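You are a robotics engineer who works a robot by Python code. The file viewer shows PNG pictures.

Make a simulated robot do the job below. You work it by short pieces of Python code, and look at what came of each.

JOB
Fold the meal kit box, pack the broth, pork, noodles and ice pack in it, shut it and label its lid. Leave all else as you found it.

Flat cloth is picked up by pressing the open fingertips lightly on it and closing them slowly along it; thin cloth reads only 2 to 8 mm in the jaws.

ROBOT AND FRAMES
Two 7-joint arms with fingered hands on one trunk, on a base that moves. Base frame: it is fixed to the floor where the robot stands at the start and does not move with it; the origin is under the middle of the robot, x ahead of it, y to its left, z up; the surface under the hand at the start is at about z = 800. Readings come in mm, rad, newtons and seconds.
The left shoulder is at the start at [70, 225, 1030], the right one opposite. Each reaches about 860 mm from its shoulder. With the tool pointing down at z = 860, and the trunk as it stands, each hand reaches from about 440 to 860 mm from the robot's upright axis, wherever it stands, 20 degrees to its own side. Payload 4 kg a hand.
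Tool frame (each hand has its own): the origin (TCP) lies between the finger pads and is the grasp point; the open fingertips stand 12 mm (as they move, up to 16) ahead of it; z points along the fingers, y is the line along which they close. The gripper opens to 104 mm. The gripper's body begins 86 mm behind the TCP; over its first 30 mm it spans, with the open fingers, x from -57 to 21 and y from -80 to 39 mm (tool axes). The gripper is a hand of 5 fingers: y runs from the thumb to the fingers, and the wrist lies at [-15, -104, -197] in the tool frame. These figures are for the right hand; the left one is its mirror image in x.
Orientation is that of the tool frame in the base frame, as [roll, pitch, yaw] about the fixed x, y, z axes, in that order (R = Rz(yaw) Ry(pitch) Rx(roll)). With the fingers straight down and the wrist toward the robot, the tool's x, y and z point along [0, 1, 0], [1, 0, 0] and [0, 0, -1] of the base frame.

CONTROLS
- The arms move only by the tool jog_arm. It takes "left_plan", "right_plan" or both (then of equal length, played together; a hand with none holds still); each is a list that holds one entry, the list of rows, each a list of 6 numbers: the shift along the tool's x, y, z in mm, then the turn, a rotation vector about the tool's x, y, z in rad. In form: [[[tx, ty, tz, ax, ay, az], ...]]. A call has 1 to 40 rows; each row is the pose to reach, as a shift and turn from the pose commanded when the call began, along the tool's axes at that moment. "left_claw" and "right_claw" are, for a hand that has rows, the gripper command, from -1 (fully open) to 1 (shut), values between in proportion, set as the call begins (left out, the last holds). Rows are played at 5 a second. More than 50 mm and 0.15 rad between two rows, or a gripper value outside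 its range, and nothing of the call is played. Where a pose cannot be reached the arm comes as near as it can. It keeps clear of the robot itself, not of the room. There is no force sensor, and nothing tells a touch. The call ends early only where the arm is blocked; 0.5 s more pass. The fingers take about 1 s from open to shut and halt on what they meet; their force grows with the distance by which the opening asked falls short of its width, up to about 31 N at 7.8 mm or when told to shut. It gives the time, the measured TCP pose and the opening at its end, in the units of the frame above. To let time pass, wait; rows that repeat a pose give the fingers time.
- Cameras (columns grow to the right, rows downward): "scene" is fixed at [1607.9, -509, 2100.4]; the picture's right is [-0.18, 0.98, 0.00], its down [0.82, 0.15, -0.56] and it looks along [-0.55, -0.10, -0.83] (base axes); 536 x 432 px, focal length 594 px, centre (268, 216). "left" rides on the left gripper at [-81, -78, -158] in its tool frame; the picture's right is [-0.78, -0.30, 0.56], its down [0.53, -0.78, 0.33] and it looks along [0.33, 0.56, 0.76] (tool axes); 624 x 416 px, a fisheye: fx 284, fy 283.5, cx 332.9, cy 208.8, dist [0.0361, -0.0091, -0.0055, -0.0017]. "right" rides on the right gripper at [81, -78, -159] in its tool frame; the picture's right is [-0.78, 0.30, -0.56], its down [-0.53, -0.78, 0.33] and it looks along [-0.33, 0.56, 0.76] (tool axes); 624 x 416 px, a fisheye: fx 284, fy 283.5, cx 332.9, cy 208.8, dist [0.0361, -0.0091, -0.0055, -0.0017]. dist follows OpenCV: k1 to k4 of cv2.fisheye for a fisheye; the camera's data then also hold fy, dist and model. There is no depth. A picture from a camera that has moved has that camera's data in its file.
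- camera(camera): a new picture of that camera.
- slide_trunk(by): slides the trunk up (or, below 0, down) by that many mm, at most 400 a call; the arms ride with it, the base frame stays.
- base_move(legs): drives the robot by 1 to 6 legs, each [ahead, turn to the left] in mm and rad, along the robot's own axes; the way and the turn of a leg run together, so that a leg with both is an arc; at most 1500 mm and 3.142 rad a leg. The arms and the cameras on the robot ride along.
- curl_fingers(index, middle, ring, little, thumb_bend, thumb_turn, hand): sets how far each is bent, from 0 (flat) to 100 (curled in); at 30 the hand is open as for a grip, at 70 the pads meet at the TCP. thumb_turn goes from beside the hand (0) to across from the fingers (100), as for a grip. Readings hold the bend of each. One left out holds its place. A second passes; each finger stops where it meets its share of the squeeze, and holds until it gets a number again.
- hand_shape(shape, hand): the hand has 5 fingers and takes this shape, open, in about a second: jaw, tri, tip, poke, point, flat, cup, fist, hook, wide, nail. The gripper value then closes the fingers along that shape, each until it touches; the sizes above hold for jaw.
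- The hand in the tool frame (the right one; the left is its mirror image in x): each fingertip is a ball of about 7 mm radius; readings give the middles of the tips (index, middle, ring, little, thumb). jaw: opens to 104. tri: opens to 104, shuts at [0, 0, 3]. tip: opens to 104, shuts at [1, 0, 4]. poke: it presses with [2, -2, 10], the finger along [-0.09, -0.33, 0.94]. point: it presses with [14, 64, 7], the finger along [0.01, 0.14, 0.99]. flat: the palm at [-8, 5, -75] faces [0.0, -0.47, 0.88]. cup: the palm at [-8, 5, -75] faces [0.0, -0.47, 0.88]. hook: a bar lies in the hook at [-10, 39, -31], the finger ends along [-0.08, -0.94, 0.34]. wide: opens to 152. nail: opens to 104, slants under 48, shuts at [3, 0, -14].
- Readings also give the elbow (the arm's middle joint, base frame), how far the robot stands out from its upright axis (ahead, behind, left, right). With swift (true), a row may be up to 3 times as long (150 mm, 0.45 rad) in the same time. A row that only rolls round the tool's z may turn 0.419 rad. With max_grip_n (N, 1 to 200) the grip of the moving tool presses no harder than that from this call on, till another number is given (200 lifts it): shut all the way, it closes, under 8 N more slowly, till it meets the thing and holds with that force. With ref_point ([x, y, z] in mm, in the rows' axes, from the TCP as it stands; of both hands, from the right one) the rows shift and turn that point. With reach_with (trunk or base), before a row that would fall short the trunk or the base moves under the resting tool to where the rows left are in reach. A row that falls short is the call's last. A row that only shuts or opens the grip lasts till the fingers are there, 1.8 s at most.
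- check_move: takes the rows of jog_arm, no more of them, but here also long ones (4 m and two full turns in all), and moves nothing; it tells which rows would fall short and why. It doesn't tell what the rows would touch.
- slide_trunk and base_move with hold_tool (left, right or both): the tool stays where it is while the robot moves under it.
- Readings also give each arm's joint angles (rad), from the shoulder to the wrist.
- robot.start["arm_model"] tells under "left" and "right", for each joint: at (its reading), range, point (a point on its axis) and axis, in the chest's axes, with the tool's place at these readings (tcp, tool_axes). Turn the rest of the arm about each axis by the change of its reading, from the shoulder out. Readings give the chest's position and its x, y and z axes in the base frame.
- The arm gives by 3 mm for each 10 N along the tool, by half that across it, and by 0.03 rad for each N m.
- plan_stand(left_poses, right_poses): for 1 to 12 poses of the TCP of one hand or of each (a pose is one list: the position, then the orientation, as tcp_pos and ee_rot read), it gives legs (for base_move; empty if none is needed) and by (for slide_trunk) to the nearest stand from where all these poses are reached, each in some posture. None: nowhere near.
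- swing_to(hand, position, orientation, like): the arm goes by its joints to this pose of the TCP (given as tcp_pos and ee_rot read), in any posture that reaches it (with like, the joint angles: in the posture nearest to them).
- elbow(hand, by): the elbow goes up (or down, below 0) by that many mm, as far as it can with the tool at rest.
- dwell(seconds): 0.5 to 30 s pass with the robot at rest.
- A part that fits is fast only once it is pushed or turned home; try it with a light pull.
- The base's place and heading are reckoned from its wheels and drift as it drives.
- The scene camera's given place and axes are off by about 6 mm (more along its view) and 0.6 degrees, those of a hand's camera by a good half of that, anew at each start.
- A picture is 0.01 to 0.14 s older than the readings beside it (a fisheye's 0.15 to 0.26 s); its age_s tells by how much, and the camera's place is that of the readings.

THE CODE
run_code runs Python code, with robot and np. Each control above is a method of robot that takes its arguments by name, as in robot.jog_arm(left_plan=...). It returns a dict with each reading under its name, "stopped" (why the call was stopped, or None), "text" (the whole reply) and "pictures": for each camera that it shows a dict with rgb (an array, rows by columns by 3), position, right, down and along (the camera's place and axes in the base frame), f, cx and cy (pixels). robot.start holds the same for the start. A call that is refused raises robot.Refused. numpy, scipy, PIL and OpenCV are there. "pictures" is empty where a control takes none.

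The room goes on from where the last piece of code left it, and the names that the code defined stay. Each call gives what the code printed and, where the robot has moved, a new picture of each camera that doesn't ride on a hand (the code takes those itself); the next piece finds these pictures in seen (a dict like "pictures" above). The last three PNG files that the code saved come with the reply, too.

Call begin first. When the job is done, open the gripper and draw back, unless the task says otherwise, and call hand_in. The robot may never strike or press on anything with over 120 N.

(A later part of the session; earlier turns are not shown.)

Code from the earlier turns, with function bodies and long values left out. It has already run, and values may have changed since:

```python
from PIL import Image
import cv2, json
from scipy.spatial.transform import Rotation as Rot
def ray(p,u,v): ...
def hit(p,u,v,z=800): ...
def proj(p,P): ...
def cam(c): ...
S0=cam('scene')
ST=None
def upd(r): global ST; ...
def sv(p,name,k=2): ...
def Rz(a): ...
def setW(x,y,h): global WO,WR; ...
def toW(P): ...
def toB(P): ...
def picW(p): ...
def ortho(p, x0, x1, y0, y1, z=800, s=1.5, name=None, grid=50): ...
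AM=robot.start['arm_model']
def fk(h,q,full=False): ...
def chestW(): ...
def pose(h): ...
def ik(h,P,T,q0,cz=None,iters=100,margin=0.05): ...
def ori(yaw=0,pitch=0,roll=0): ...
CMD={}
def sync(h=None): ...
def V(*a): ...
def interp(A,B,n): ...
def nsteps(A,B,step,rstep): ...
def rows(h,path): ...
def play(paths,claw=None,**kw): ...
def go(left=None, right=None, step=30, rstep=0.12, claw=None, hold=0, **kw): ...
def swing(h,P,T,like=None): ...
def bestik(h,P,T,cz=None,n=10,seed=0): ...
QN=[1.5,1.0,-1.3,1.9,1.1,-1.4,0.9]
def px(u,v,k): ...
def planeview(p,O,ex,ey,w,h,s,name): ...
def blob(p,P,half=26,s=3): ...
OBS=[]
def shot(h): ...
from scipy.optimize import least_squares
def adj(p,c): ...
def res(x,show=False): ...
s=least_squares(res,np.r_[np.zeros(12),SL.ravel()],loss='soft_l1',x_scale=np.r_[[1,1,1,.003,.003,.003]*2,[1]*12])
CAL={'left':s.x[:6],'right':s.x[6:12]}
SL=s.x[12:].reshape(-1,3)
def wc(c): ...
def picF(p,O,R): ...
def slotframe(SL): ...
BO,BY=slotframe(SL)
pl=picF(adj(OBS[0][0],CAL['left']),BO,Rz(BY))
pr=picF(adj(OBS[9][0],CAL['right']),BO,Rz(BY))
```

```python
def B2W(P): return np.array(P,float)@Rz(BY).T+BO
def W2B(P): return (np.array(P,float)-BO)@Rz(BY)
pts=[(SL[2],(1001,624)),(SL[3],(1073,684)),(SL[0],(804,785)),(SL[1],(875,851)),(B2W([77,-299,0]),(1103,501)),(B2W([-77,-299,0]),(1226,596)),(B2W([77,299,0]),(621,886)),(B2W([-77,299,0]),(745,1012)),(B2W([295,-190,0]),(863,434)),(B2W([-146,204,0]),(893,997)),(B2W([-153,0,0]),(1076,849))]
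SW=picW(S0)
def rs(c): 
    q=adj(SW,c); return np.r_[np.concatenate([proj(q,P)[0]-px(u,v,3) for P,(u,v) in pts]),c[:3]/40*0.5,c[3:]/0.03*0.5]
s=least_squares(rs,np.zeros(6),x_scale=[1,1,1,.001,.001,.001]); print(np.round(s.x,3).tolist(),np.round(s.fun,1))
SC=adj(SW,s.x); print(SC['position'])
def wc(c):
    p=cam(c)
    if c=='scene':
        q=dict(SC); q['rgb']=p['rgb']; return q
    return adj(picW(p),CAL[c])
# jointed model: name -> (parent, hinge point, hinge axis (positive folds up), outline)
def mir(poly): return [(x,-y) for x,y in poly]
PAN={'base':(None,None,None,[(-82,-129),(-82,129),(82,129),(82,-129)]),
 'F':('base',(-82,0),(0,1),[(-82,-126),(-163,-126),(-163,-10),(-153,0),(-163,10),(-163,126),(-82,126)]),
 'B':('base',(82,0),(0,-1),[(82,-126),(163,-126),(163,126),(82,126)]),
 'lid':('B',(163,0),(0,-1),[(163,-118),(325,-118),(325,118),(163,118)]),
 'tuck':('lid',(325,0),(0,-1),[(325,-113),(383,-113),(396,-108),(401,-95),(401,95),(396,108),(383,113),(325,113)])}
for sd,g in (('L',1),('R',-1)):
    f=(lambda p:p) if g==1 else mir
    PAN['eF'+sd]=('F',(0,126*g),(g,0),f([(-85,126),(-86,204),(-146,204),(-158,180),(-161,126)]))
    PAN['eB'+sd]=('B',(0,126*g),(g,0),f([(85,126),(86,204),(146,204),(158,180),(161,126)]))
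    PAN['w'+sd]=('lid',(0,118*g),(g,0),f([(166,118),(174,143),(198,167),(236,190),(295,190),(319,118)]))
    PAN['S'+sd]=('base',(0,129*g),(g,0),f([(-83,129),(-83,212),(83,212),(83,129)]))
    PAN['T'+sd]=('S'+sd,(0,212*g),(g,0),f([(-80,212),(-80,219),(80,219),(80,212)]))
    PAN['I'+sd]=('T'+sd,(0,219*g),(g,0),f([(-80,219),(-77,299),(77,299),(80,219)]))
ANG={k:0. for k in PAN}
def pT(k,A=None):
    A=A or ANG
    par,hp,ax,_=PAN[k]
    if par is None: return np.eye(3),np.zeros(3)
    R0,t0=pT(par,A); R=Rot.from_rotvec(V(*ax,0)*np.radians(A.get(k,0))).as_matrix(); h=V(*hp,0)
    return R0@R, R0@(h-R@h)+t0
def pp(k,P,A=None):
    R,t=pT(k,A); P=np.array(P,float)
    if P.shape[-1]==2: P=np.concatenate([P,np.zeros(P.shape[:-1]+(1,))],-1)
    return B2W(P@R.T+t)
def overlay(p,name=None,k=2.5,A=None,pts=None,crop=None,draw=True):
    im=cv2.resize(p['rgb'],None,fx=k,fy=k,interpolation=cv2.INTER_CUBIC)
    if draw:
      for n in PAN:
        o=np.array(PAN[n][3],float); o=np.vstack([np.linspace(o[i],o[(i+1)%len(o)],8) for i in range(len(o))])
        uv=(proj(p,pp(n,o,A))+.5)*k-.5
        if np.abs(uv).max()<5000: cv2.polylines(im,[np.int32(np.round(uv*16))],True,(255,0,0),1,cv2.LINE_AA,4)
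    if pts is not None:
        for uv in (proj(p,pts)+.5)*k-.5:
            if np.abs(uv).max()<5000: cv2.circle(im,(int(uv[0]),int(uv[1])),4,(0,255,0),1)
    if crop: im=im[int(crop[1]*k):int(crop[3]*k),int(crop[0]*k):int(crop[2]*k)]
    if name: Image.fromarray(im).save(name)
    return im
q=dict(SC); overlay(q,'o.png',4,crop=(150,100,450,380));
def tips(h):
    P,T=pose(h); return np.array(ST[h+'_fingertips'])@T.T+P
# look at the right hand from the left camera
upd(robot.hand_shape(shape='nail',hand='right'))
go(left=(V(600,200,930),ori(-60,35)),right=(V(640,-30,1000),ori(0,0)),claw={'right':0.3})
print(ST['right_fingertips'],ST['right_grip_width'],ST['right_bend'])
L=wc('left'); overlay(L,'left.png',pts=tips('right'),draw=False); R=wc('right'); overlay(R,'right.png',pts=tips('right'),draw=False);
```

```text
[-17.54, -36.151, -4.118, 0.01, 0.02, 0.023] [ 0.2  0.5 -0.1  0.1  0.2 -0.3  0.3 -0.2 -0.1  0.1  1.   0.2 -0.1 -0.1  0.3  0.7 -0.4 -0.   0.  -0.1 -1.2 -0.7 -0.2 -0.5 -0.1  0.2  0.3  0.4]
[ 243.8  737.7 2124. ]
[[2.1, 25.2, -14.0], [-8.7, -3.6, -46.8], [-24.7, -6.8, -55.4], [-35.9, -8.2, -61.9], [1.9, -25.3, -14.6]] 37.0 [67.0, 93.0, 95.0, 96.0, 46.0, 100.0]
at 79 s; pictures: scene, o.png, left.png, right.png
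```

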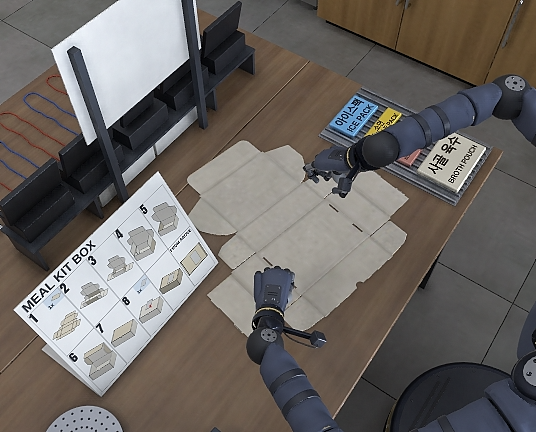

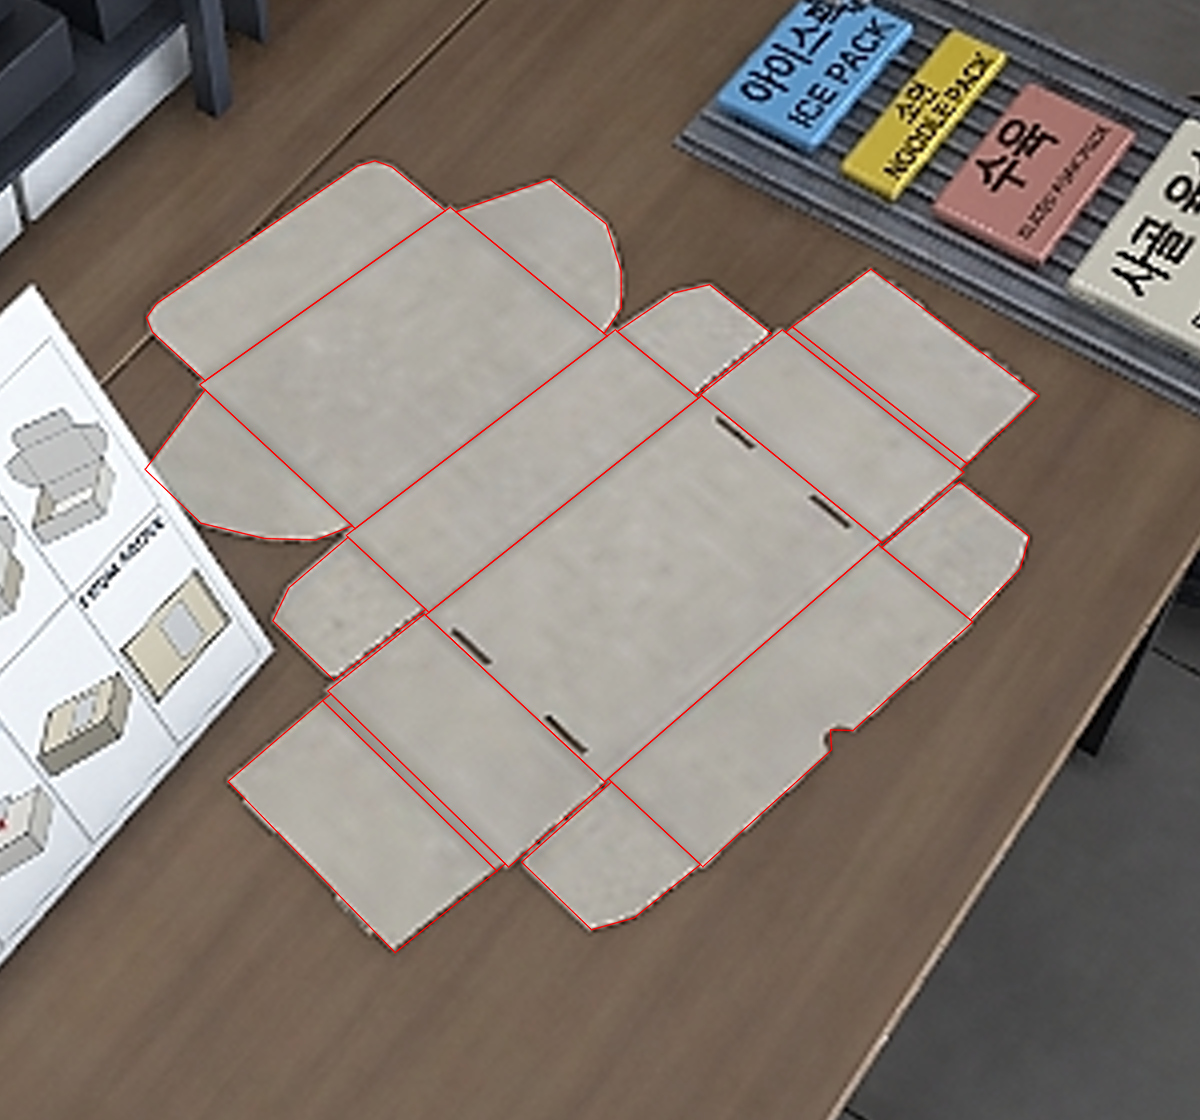

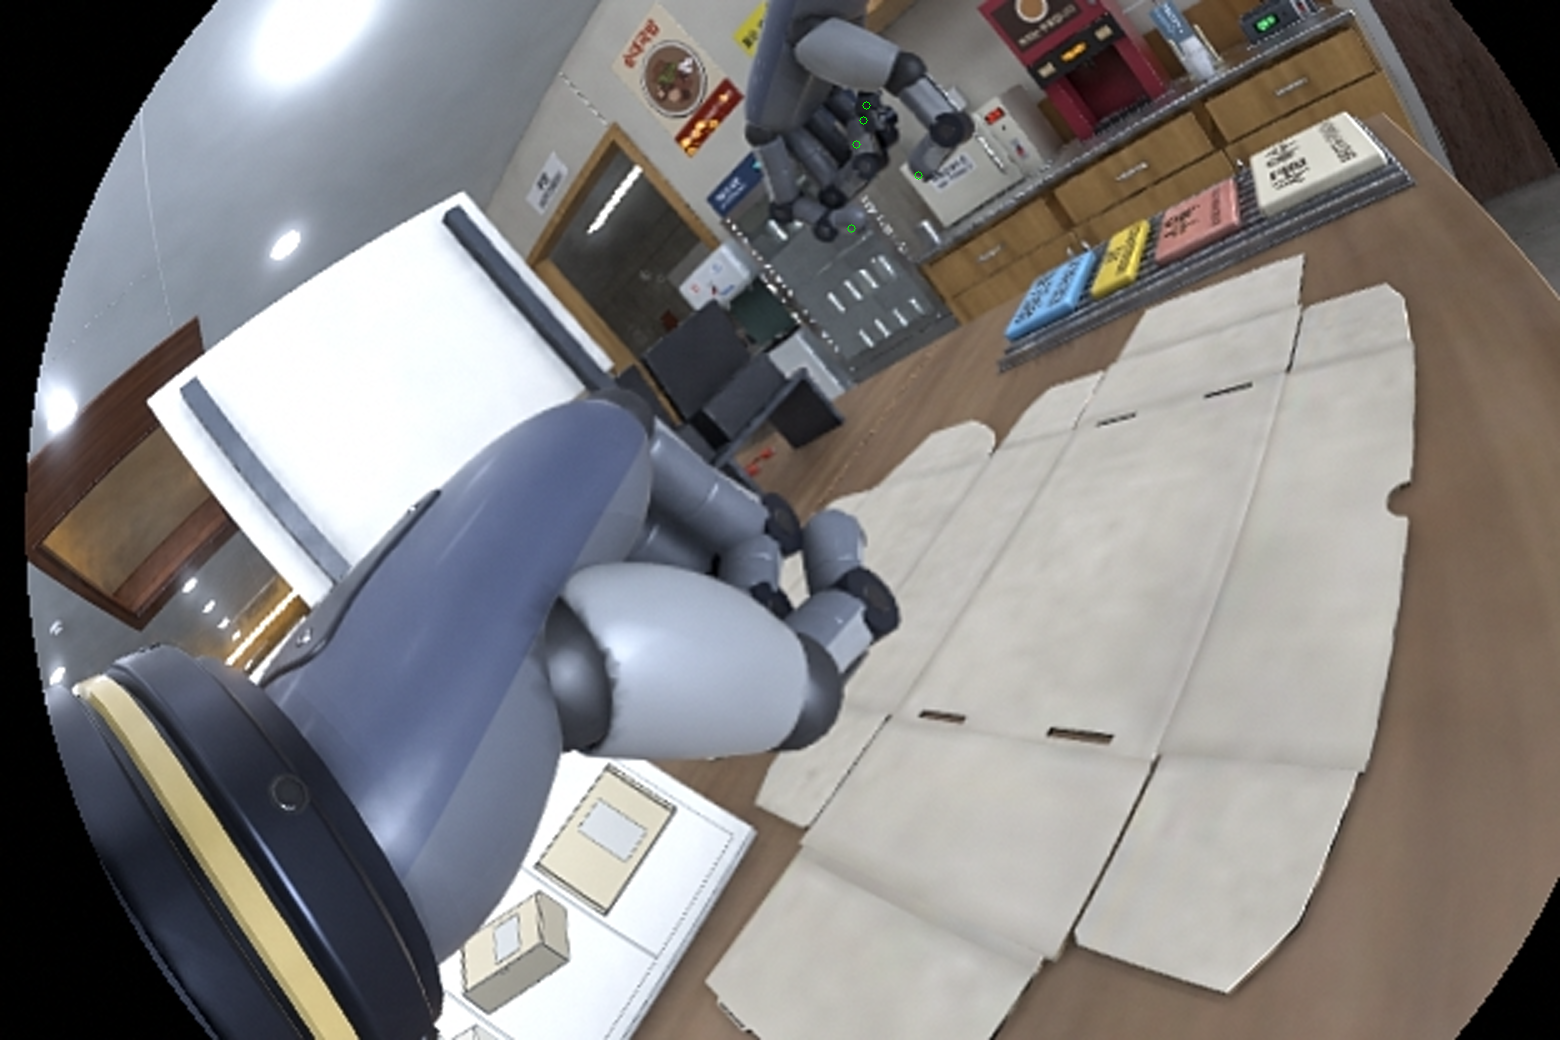

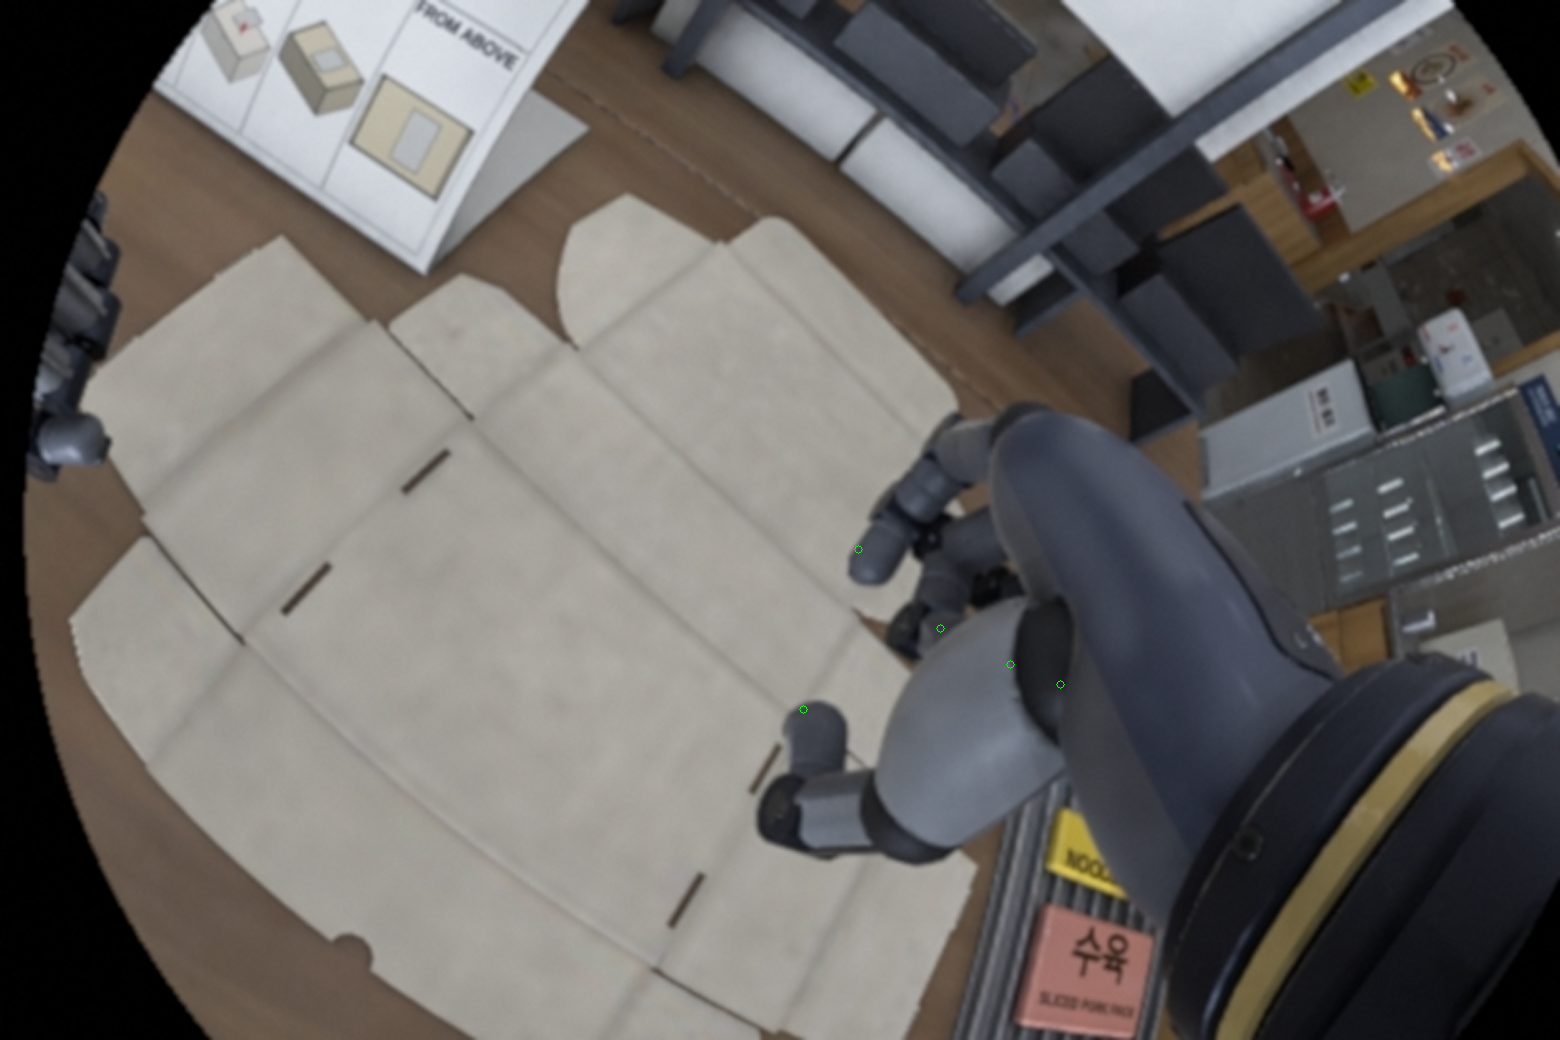

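```python
def view(p,target,fov=40,n=900,up=(0,0,1),name=None,pts=None,A=None,draw=False,aspect=1.4):
    o=np.array(p['position']); z=np.array(target,float)-o; z/=np.linalg.norm(z); x=np.cross(z,up); x/=np.linalg.norm(x); y=np.cross(z,x)
    w=int(n*aspect); f=n/2/np.tan(np.radians(fov/2)); U,Vv=np.meshgrid(np.arange(w)-w/2,np.arange(n)-n/2)
    P=o+(U.reshape(-1,1)*x+Vv.reshape(-1,1)*y)/f*100+z*100
    uv=proj(p,P).astype(np.float32); im=cv2.remap(p['rgb'],uv[:,0].reshape(U.shape),uv[:,1].reshape(U.shape),cv2.INTER_CUBIC)
    q=dict(rgb=im,position=o,right=x,down=y,along=z,f=f,cx=w/2,cy=n/2)
    overlay(q,name,k=1,A=A,pts=pts,draw=draw); return q
def dw(s=0.5): return upd(robot.dwell(seconds=s))
print(L['position'])
go(left=(V(690,170,940),ori(-45,40)),right=(V(610,-20,960),ori(0,0)),hold=3); dw(1)
print(ST['right_fingertips'],ST['right_grip_width'],ST['right_bend'])
L=wc('left'); print(L['position']); overlay(L,'left.png',pts=tips('right'),draw=False); view(L,pose('right')[0]+V(0,0,30),45,name='v.png',pts=tips('right'));
```

```text
[ 446.6  289.1 1013.5]
[[2.1, 25.2, -14.0], [-8.7, -3.6, -46.8], [-24.7, -6.8, -55.4], [-35.9, -8.2, -61.9], [1.9, -25.3, -14.6]] 37.0 [67.0, 93.0, 95.0, 96.0, 46.0, 100.0]
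[ 518.7  222.3 1008.4]
at 82 s; pictures: scene, left.png, v.png
```

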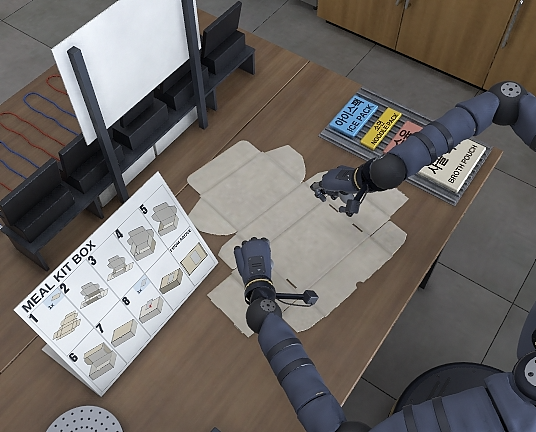

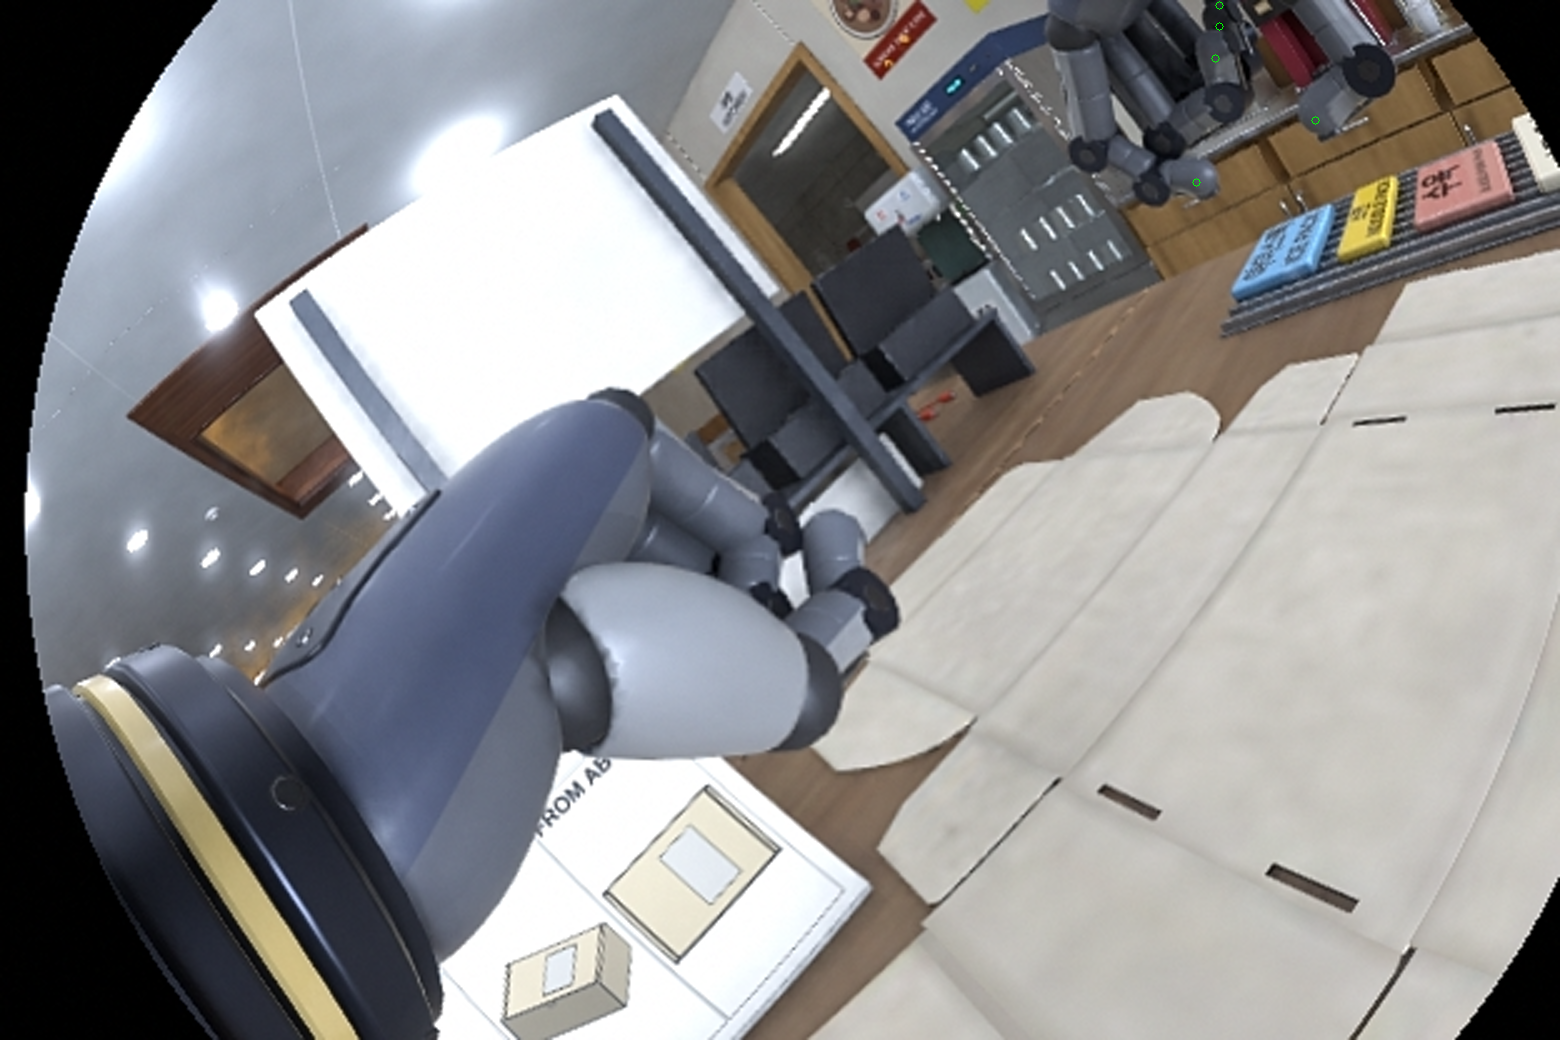

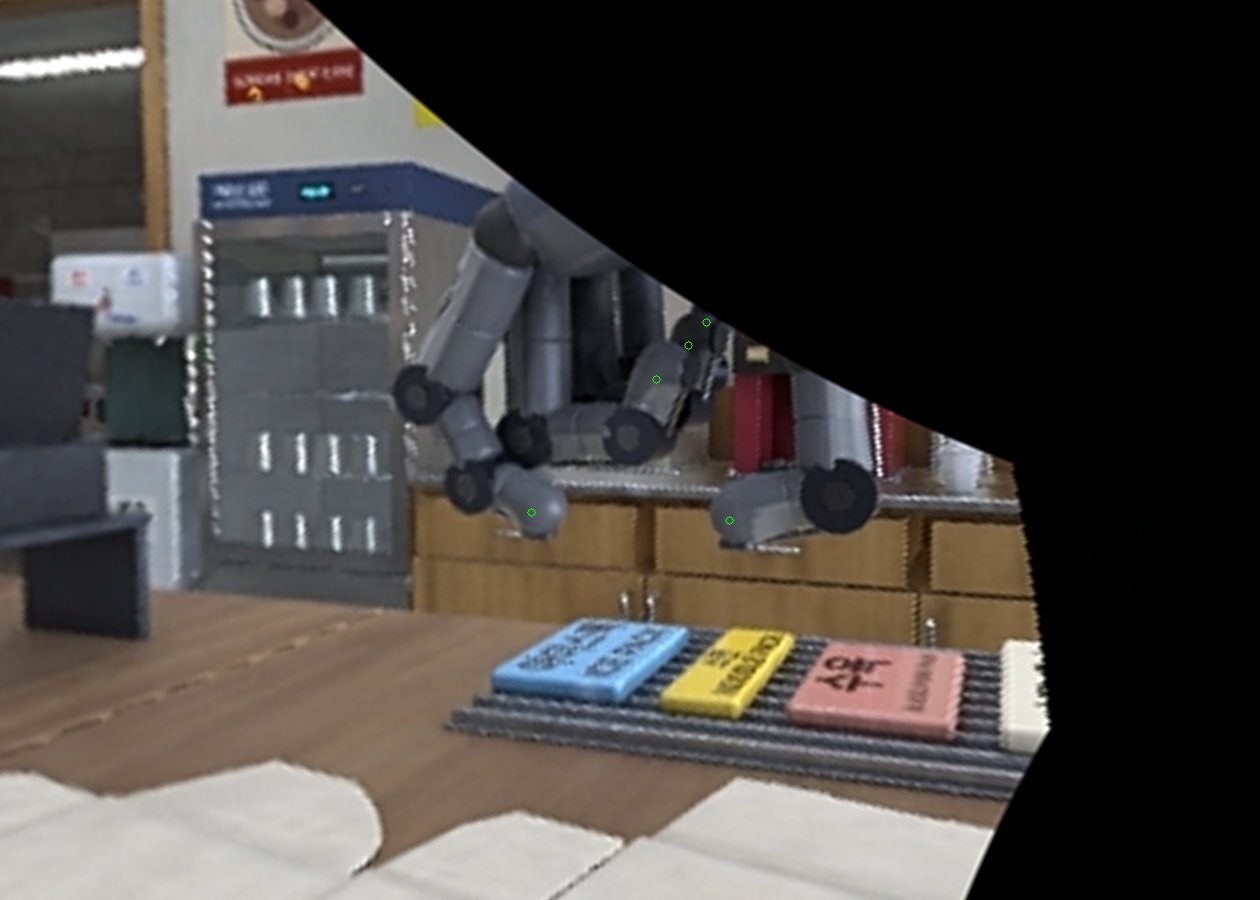

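```python
go(right=(V(520,-220,980),ori(0,0)))
upd(robot.hand_shape(shape='jaw',hand='left')); dw(1)
by=np.degrees(BY)
Th=ori(by-90,0)
go(left=(B2W([35,30,60]),Th))
go(left=(B2W([35,30,20]),Th),step=15)
for z in [16,14,12,10,8,6,4]:
    go(left=(B2W([35,30,z]),Th),hold=1)
    print(z,W2B(pose('left')[0]),np.round(W2B(tips('left'))[:,2],1),np.array(ST['left_fingertips'])[[0,1,4]].ravel(),ST['chest position'][2])
```

```text
left err [-0.8 15.9 10.6] 0.139
left err [-0.5 16.2 42.5] 0.138
left err [-2.1 15.4 43. ] 0.139
16 [30.2 44.8 59. ] [60.2 60.2 65.2 82.8 53.5] [ -6.3  58.5   3.1  11.9  58.5   3.8  -0.1 -60.6   0.8] 1199.9
left err [-2.8 14.7 42.2] 0.137
14 [29.7 44.  56.2] [57.3 57.3 62.3 79.9 50.8] [ -6.3  58.5   3.1  11.9  58.5   3.8  -0.1 -60.6   0.8] 1201.4
left err [-2.5 15.1 43.9] 0.139
12 [29.9 44.4 55.9] [57.1 57.1 62.1 79.7 50.4] [ -6.3  58.5   3.1  11.9  58.5   3.8  -0.1 -60.6   0.8] 1201.4
left err [-3.8 15.2 43.7] 0.137
10 [28.6 44.3 53.7] [54.9 54.8 59.8 77.4 48.3] [ -6.3  58.5   3.1  11.9  58.5   3.8  -0.1 -60.6   0.8] 1201.6
left err [-4.1 14.3 43.1] 0.136
8 [28.5 43.3 51.1] [52.3 52.2 57.2 74.8 45.6] [ -6.3  58.5   3.1  11.9  58.5   3.8  -0.1 -60.6   0.8] 1201.4
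left err [-4.9 14.4 43.4] 0.136
6 [27.6 43.3 49.4] [50.6 50.5 55.5 73.1 43.9] [ -6.3  58.5   3.1  11.9  58.5   3.8  -0.1 -60.6   0.8] 1199.4
left err [-5.2 14.1 43.7] 0.138
4 [27.3 42.9 47.7] [49.  48.9 53.9 71.5 42.1] [ -6.3  58.5   3.1  11.9  58.5   3.8  -0.1 -60.6   0.8] 1201.2
at 94 s; pictures: scene
```

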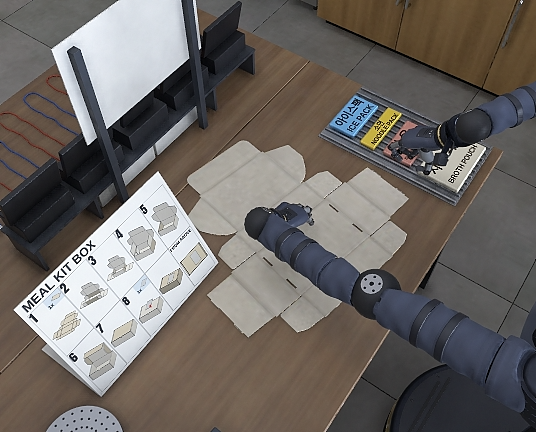

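```python
print(ST['text'])
```

```text
t: 94.3
left_tcp_pos: [771.5, -576.9, 852.5]
left_ee_rot: [3.062, -0.033, -2.133]
left_grip_width: 98.9
left_shape: jaw
left_bend: [30.0, 30.0, 30.0, 31.0, 33.0, 97.0]
left_fingertips: [[-6.3, 58.5, 3.1], [11.9, 58.5, 3.8], [27.6, 58.4, -0.7], [42.1, 56.2, -18.0], [-0.1, -60.6, 0.8]]
left_joint angles: [1.302, -0.016, -1.384, 0.178, 2.084, -1.29, -1.656]
left_elbow: [1045.0, -400.1, 1115.3]
right_tcp_pos: [610.4, -321.9, 979.4]
right_ee_rot: [3.14, -0.001, -0.487]
right_grip_width: 37.0
right_shape: nail
right_bend: [67.0, 93.0, 95.0, 96.0, 46.0, 100.0]
right_fingertips: [[2.1, 25.2, -14.0], [-8.7, -3.6, -46.8], [-24.7, -6.8, -55.4], [-35.9, -8.2, -61.9], [1.9, -25.3, -14.6]]
right_joint angles: [1.588, 1.035, -1.672, 2.119, 0.932, -1.218, 1.213]
right_elbow: [491.6, 43.5, 1200.8]
left joints allow a turn about the tool's z of: [0.0, -0.698]
trunk travel left (down, up): [-696.0, 244.0]
robot x, y, heading: [1048.8, 32.3, -2.063]
stands out: [729.0, 270.0, 308.0, 566.0]
chest position: [1050.0, 34.3, 1201.2]
chest axes: [[-0.4721, -0.8815, -0.0002], [0.8815, -0.4721, 0.0001], [-0.0002, -0.0001, 1.0]]
at 94 s; pictures: none, as the robot has not moved
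```

```python
sync()
def chk(h,path):
    n=len(path); idx=np.unique(np.linspace(0,n-1,min(n,40)).round().astype(int))
    return robot.check_move(**{h+'_plan':[rows(h,[path[i] for i in idx])]})
r=chk('left',[(B2W([35,30,20]),Th)]); print(r.keys()); print(r['text'])
r=chk('left',[(V(560,250,980),ori(-30,0))]); print(r['text'])
go(left=(V(560,250,980),ori(-30,0))); print(ST['text'][:200]); print(ST['left_joint angles'])
def marg(h,P,T,cz,q0=QN):
    q,e,er,pts=ik(h,P,T,q0,cz,iters=50,margin=0.02); rg=np.array(AM[h]['range'])
    return (np.min(np.minimum(q-rg[:,0],rg[:,1]-q)) if e<2 and er<0.02 else -1),q,pts
for cz in [1030,1130,1230]:
  for pit in [0,40]:
    print('cz',cz,'pitch',pit)
    for x in [350,450,550,650,750]:
        print(x,' '.join('%5.2f'%marg('left',V(x,50,830),ori(yw,pit),cz)[0] for yw in [30,0,-30,-60,-90,-120,-150]))
```

```text
dict_keys(['stopped', 'text', 'left hand would fall short', 'left fingertips at the last pose, as now bent (base frame)', 'pictures'])
left hand would fall short: row 1 (row 1: the arm is stretched; short by 32.0 mm and 0.14 rad; no clear posture reaches the last pose from here; it does with the base 100.0 mm ahead and 0.0 to the left; it does with the tool turned by [-0.524, -0.07, 0.0] rad about the base axes; with reach_with the robot looks for a place from which the rows are in reach)
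left fingertips at the last pose, as now bent (base frame): [[714.0, -537.0, 822.0], [703.0, -549.0, 821.0], [693.0, -562.0, 825.0], [685.0, -576.0, 843.0], [803.0, -614.0, 824.0]]
every row is in reach
left fingertips at the last pose, as now bent (base frame): [[952.0, -606.0, 977.0], [960.0, -621.0, 976.0], [969.0, -635.0, 980.0], [980.0, -647.0, 998.0], [1055.0, -549.0, 978.0]]
t: 97.1
left_tcp_pos: [1005.8, -581.7, 979.3]
left_ee_rot: [3.139, 0.003, -1.01]
left_grip_width: 98.9
left_shape: jaw
left_bend: [30.0, 30.0, 30.0, 31.0, 33.0, 97.0]
left_fingertips: [[-6.3, 58.5, 3.
[1.545, 1.098, -1.616, 1.833, 1.374, -0.874, 0.283]
cz 1030 pitch 0
350  0.16 -1.00 -1.00  0.06  0.24  0.44  0.49
450  0.34  0.29  0.29  0.41  0.61  0.59  0.35
550  0.36  0.54  0.65  0.80  0.74  0.45  0.17
650  0.42  0.66  0.85  0.82  0.61 -1.00 -1.00
750  0.34  0.53  0.57 -1.00 -1.00 -1.00 -1.00
cz 1030 pitch 40
350 -1.00 -1.00 -1.00 -1.00  0.29  0.59  0.23
450  0.02  0.09  0.04  0.27  0.65  0.44  0.02
550  0.02  0.36  0.35  0.63  0.82  0.20 -1.00
650  0.15  0.69  0.72  1.01  0.60 -1.00 -1.00
750  0.42  0.74  0.91  0.67 -1.00 -1.00 -1.00
cz 1130 pitch 0
350  0.18  0.08  0.04  0.13  0.30  0.49  0.57
450  0.23  0.35  0.34  0.46  0.66  0.69  0.44
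550  0.33  0.59  0.70  0.85  0.86  0.54  0.26
650  0.48  0.76  0.84  0.80  0.62 -1.00 -1.00
750  0.28  0.50  0.53 -1.00 -1.00 -1.00 -1.00
cz 1130 pitch 40
350 -1.00  0.15  0.04  0.18  0.47  0.64  0.23
450  0.02  0.29  0.24  0.45  0.80  0.43  0.02
550  0.34  0.53  0.53  0.79  0.80  0.13 -1.00
650  0.31  0.83  0.88  0.67  0.35 -1.00 -1.00
750  0.34  0.67  0.82  0.46 -1.00 -1.00 -1.00
cz 1230 pitch 0
350  0.02  0.27  0.24  0.31  0.46  0.64  0.65
450  0.19  0.51  0.51  0.62  0.81  0.79  0.51
550  0.39  0.71  0.85  0.96  0.86  0.62  0.32
650  0.54  0.70  0.77  0.72  0.38 -1.00 -1.00
750 -1.00  0.36  0.09 -1.00 -1.00 -1.00 -1.00
cz 1230 pitch 40
350  0.44  0.45  0.36  0.47  0.60  0.59  0.20
450  0.44  0.57  0.53  0.72  0.85  0.38 -1.00
550  0.33  0.79  0.79  1.05  0.72 -1.00 -1.00
650  0.42  0.74  0.86  0.81 -1.00 -1.00 -1.00
750 -1.00  0.54  0.63 -1.00 -1.00 -1.00 -1.00
at 97 s; pictures: scene
```

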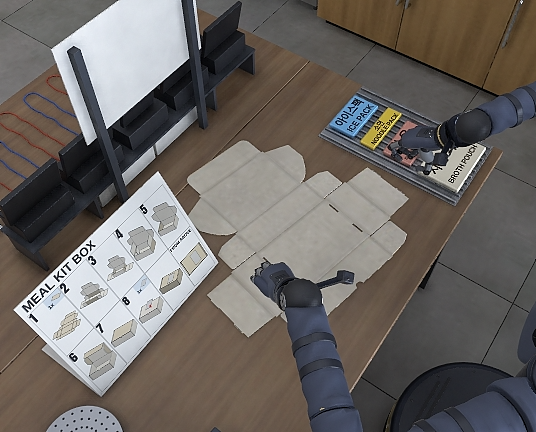

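```python
def play(paths,claw=None,check=True,**kw):
    n=max(len(p) for p in paths.values())
    paths={h:list(p)+[p[-1]]*(n-len(p)) for h,p in paths.items()}
    if check:
        idx=np.unique(np.linspace(0,n-1,min(n,40)).round().astype(int))
        t=robot.check_move(**{h+'_plan':[rows(h,[p[i] for i in idx])] for h,p in paths.items()})['text']
        if 'fall short' in t: raise RuntimeError(t)
    for i in range(0,n,40):
        a=dict(kw)
        for h,p in paths.items():
            a[h+'_plan']=[rows(h,p[i:i+40])]
            if claw and h in claw and i==0: a[h+'_claw']=claw[h]
        r=upd(robot.jog_arm(**a))
        head=r['text'].split('t: ')[0] if not r['text'].startswith('t: ') else ''
        extra=[k for k in r if k not in KEYS]
        for h,p in paths.items():
            CMD[h]=p[min(i+39,n-1)]
            e=pose(h)[0]-CMD[h][0]; er=np.linalg.norm(Rot.from_matrix(pose(h)[1]@CMD[h][1].T).as_rotvec())
            if np.linalg.norm(e)>3 or er>0.03: print(h,'err',e,round(er,3))
        if head or extra: print(head,{k:r[k] for k in extra})
        if r.get('stopped') or 'short' in r['text']:
            for h in paths: sync(h)
            raise RuntimeError('stopped: '+r['text'][:600])
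    return True
KEYS=set(robot.start.keys())
upd(robot.base_move(legs=[[90,0]])); upd(robot.slide_trunk(by=-45)); sync()
print(toW([*ST['robot x, y, heading'][:2],0]),ST['robot x, y, heading'][2]+2.063,ST['chest position'])
go(left=(V(560,170,980),ori(-20,0)),right=(V(560,-200,980),ori(20,0)))
def findslots(ps,SLp):
    out=[]
    for p in ps:
        f=[blob(p,P) for P in SLp]
        out.append([None if a is None else hit(p,*a,P[2]) for a,P in zip(f,SLp)])
    return out
L=wc('left');R=wc('right')
for o in findslots([L,R],SL): print([None if a is None else (a-P).round(1).tolist() for a,P in zip(o,SL)])
```

```text
[90.5  3.6  0. ] 0.006000000000000227 [1008.7, -45.7, 1156.8]
 {"left joints allow a turn about the tool's z of": [3.665, -2.094], "right joints allow a turn about the tool's z of": [2.094, -3.665]}
[[-0.7, -0.4, 0.0], [-0.8, -0.4, 0.0], [-0.6, -0.8, 0.0], [-0.9, -0.8, 0.0]]
[[-2.6, 2.8, 0.0], [-3.8, 2.7, 0.0], [-1.1, 2.2, 0.0], [-2.2, 2.1, 0.0]]
at 101 s; pictures: scene
```

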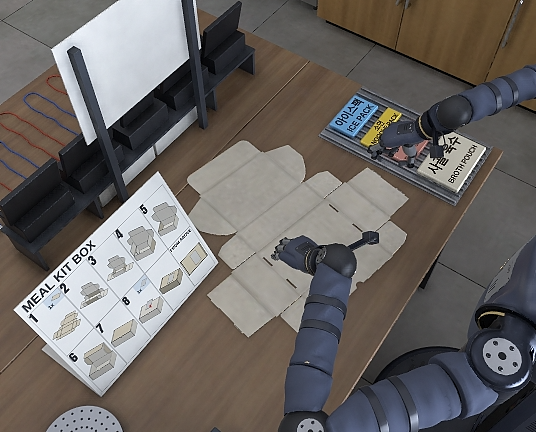

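```python
KEYS|={h+" joints allow a turn about the tool's z of" for h in ['left','right']}
Th=ori(by-85,0)
go(left=(B2W([30,30,60]),Th),claw={'left':-1})
go(left=(B2W([30,30,20]),Th),step=15)
for z in [16,14,12,10,8,6,4]:
    go(left=(B2W([30,30,z]),Th),hold=1)
    print(z,W2B(pose('left')[0]),np.round(W2B(tips('left'))[:,2],1),np.array(ST['left_fingertips'])[[0,1,4]].ravel())
    if W2B(pose('left')[0])[2]-z>3: break
```

```text
16 [29.8 30.6 13.6] [10.4  9.7 14.2 31.5 12.2] [ -6.3  58.5   3.1  11.9  58.5   3.8   0.4 -60.    1.5]
14 [30.2 30.1 11.4] [ 8.1  7.4 11.9 29.2 10.1] [ -6.3  58.5   3.1  11.9  58.5   3.8   0.4 -60.    1.5]
left err [ 1.2  0.7 -2.9] 0.004
12 [31.  30.9  9.1] [ 5.8  5.1  9.6 26.9  7.8] [ -6.3  58.5   3.1  11.9  58.5   3.8   0.4 -60.    1.5]
10 [30.1 30.4  9.9] [ 6.8  5.9 10.6 28.   8.7] [ -6.3  58.5   3.1  11.4  58.    4.    0.4 -60.2   1.2]
8 [30.9 29.1  9.7] [ 6.9  5.9 10.8 28.1  8.2] [ -6.3  58.5   3.1  10.9  58.8   4.1   0.4 -60.2   1.2]
left err [ 0.8 -1.3  3.2] 0.013
6 [31.  28.8  9.2] [ 6.7  5.8 10.7 28.1  7.4] [ -6.3  58.5   3.1  10.9  58.8   4.1   0.4 -60.2   1.2]
at 109 s; pictures: scene
```

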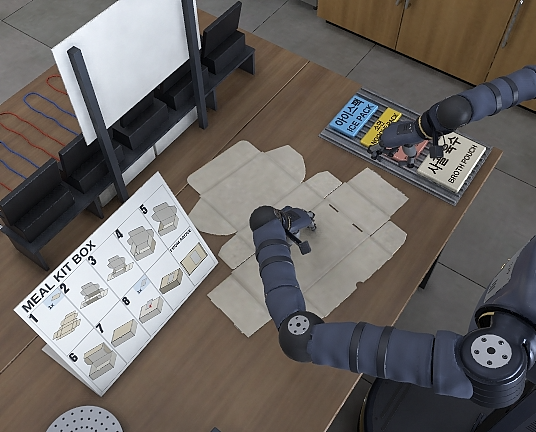

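```python
go(left=(B2W([30,30,7]),Th))
r=upd(robot.curl_fingers(index=10,hand='right')); dw(0.5); print(ST['right_fingertips'],ST['right_bend'])
def at(h,P,T,off):  # pose that puts the tool point off at P
    return (np.array(P,float)-T@np.array(off,float),T)
def resync(h,k=1.0):
    P,T=pose(h); P0,T0=CMD[h]; CMD[h]=(P0+(P-P0)*k, Rot.from_rotvec(Rot.from_matrix(T@T0.T).as_rotvec()*k).as_matrix()@T0)
thb=np.array(ST['right_fingertips'][4])
Tr=ori(by,-5)
go(right=at('right',B2W([-182,-80,60]),Tr,thb))
go(right=at('right',B2W([-182,-80,20]),Tr,thb),step=15); resync('right',0.7)
for z in [12,10,8,6,4,2,0]:
    go(right=at('right',B2W([-182,-80,z]),Tr,thb),hold=1)
    t=W2B(tips('right')); print(z,t[4],np.round(t[:4,2],1),ST['right_fingertips'][4])
    if t[4,2]-z>1.8: break
R=wc('right'); overlay(R,'right.png',pts=tips('right'))
L=wc('left'); overlay(L,'left.png',pts=tips('right'));
```

```text
left err [ 0.5 -1.2  2.9] 0.012
[[9.1, 64.1, -5.1], [-8.7, -3.6, -46.8], [-24.7, -6.8, -55.4], [-35.9, -8.2, -61.9], [2.1, -27.0, -15.4]] [30.0, 93.0, 95.0, 96.0, 43.0, 100.0]
12 [-181.6  -79.6   12.5] [ 3.5 42.4 51.3 57.8] [1.9, -26.9, -15.2]
10 [-182.5  -81.    10.4] [ 3.9 40.3 49.2 55.8] [1.9, -26.9, -15.2]
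right err [1.1 0.2 4.2] 0.029
8 [-181.4  -79.9   11.3] [ 2.8 41.4 50.  56.5] [1.9, -26.9, -15.2]
at 117 s; pictures: scene, right.png, left.png
```

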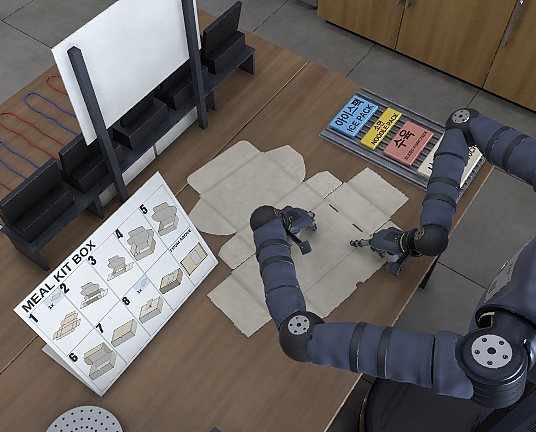

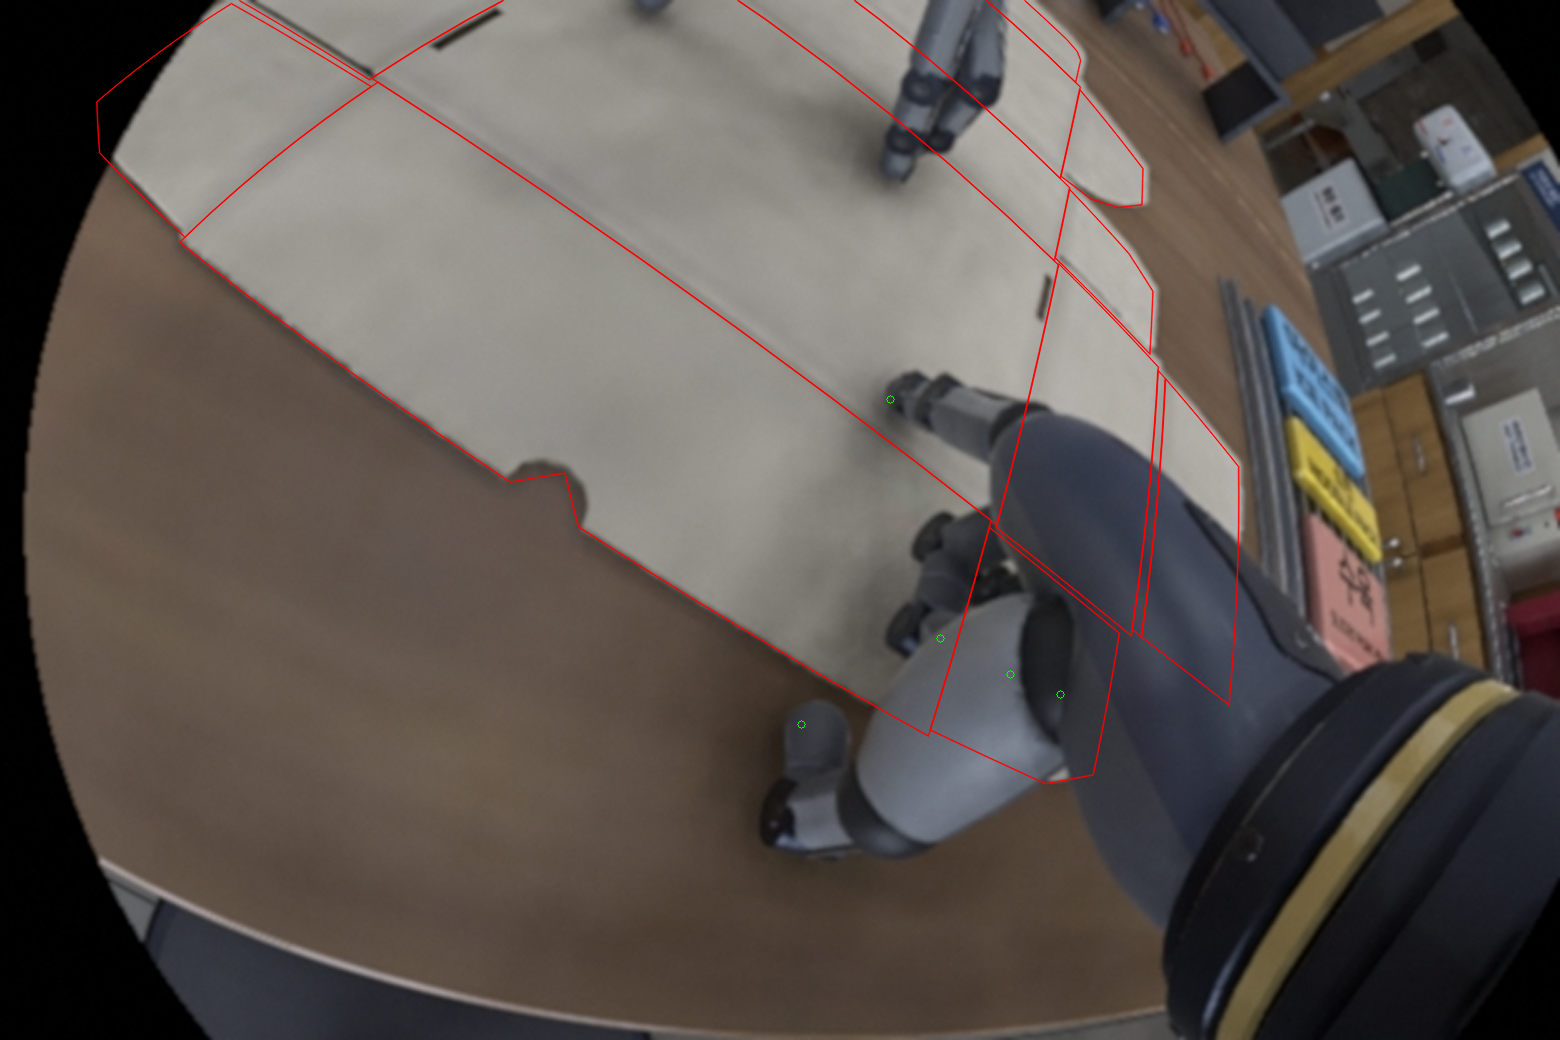

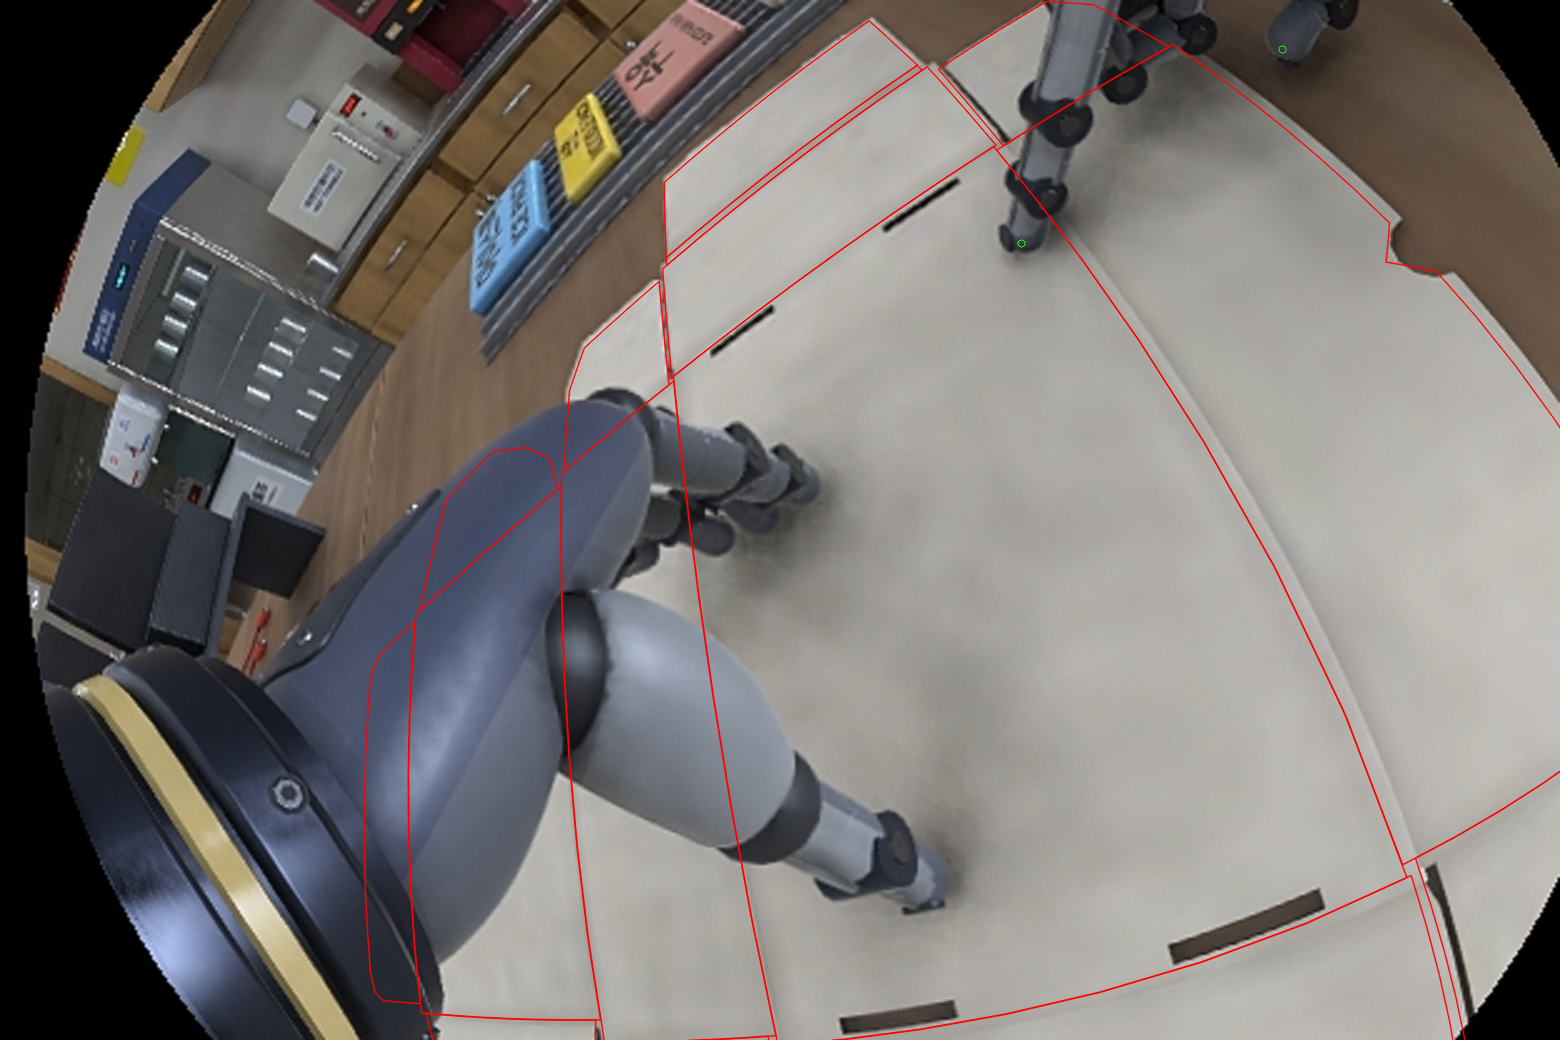

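```python
go(right=at('right',B2W([-182,-80,50]),Tr,thb))
for v in [10,0,50,92,92]:
    r=upd(robot.curl_fingers(index=v,hand='right')); print(v,ST['right_fingertips'][0],ST['right_fingertips'][4],ST['right_bend'],r['text'].split('t: ')[0], ST['t'])
dw(0.5); print(ST['right_fingertips'],ST['right_bend'])
```

```text
10 [9.8, 84.8, -12.9] [1.9, -26.9, -15.2] [11.0, 93.0, 95.0, 96.0, 44.0, 100.0]  118.7
0 [11.4, 95.4, -24.2] [1.9, -26.9, -15.2] [0.0, 93.0, 95.0, 96.0, 44.0, 99.0]  119.6
50 [6.3, 46.6, 4.2] [1.9, -26.9, -15.2] [39.0, 93.0, 95.0, 96.0, 44.0, 100.0]  120.9
92 [5.2, -11.3, -12.6] [2.0, -25.8, -14.8] [79.0, 93.0, 95.0, 96.0, 45.0, 100.0]  122.2
92 [4.3, -16.4, -32.8] [2.0, -25.8, -14.8] [87.0, 93.0, 95.0, 96.0, 46.0, 100.0]  123.5
[[4.4, -15.9, -41.0], [-8.7, -3.6, -46.8], [-24.7, -6.8, -55.4], [-35.9, -8.2, -61.9], [2.0, -25.8, -14.8]] [91.0, 93.0, 95.0, 96.0, 46.0, 100.0]
at 124 s; pictures: scene
```

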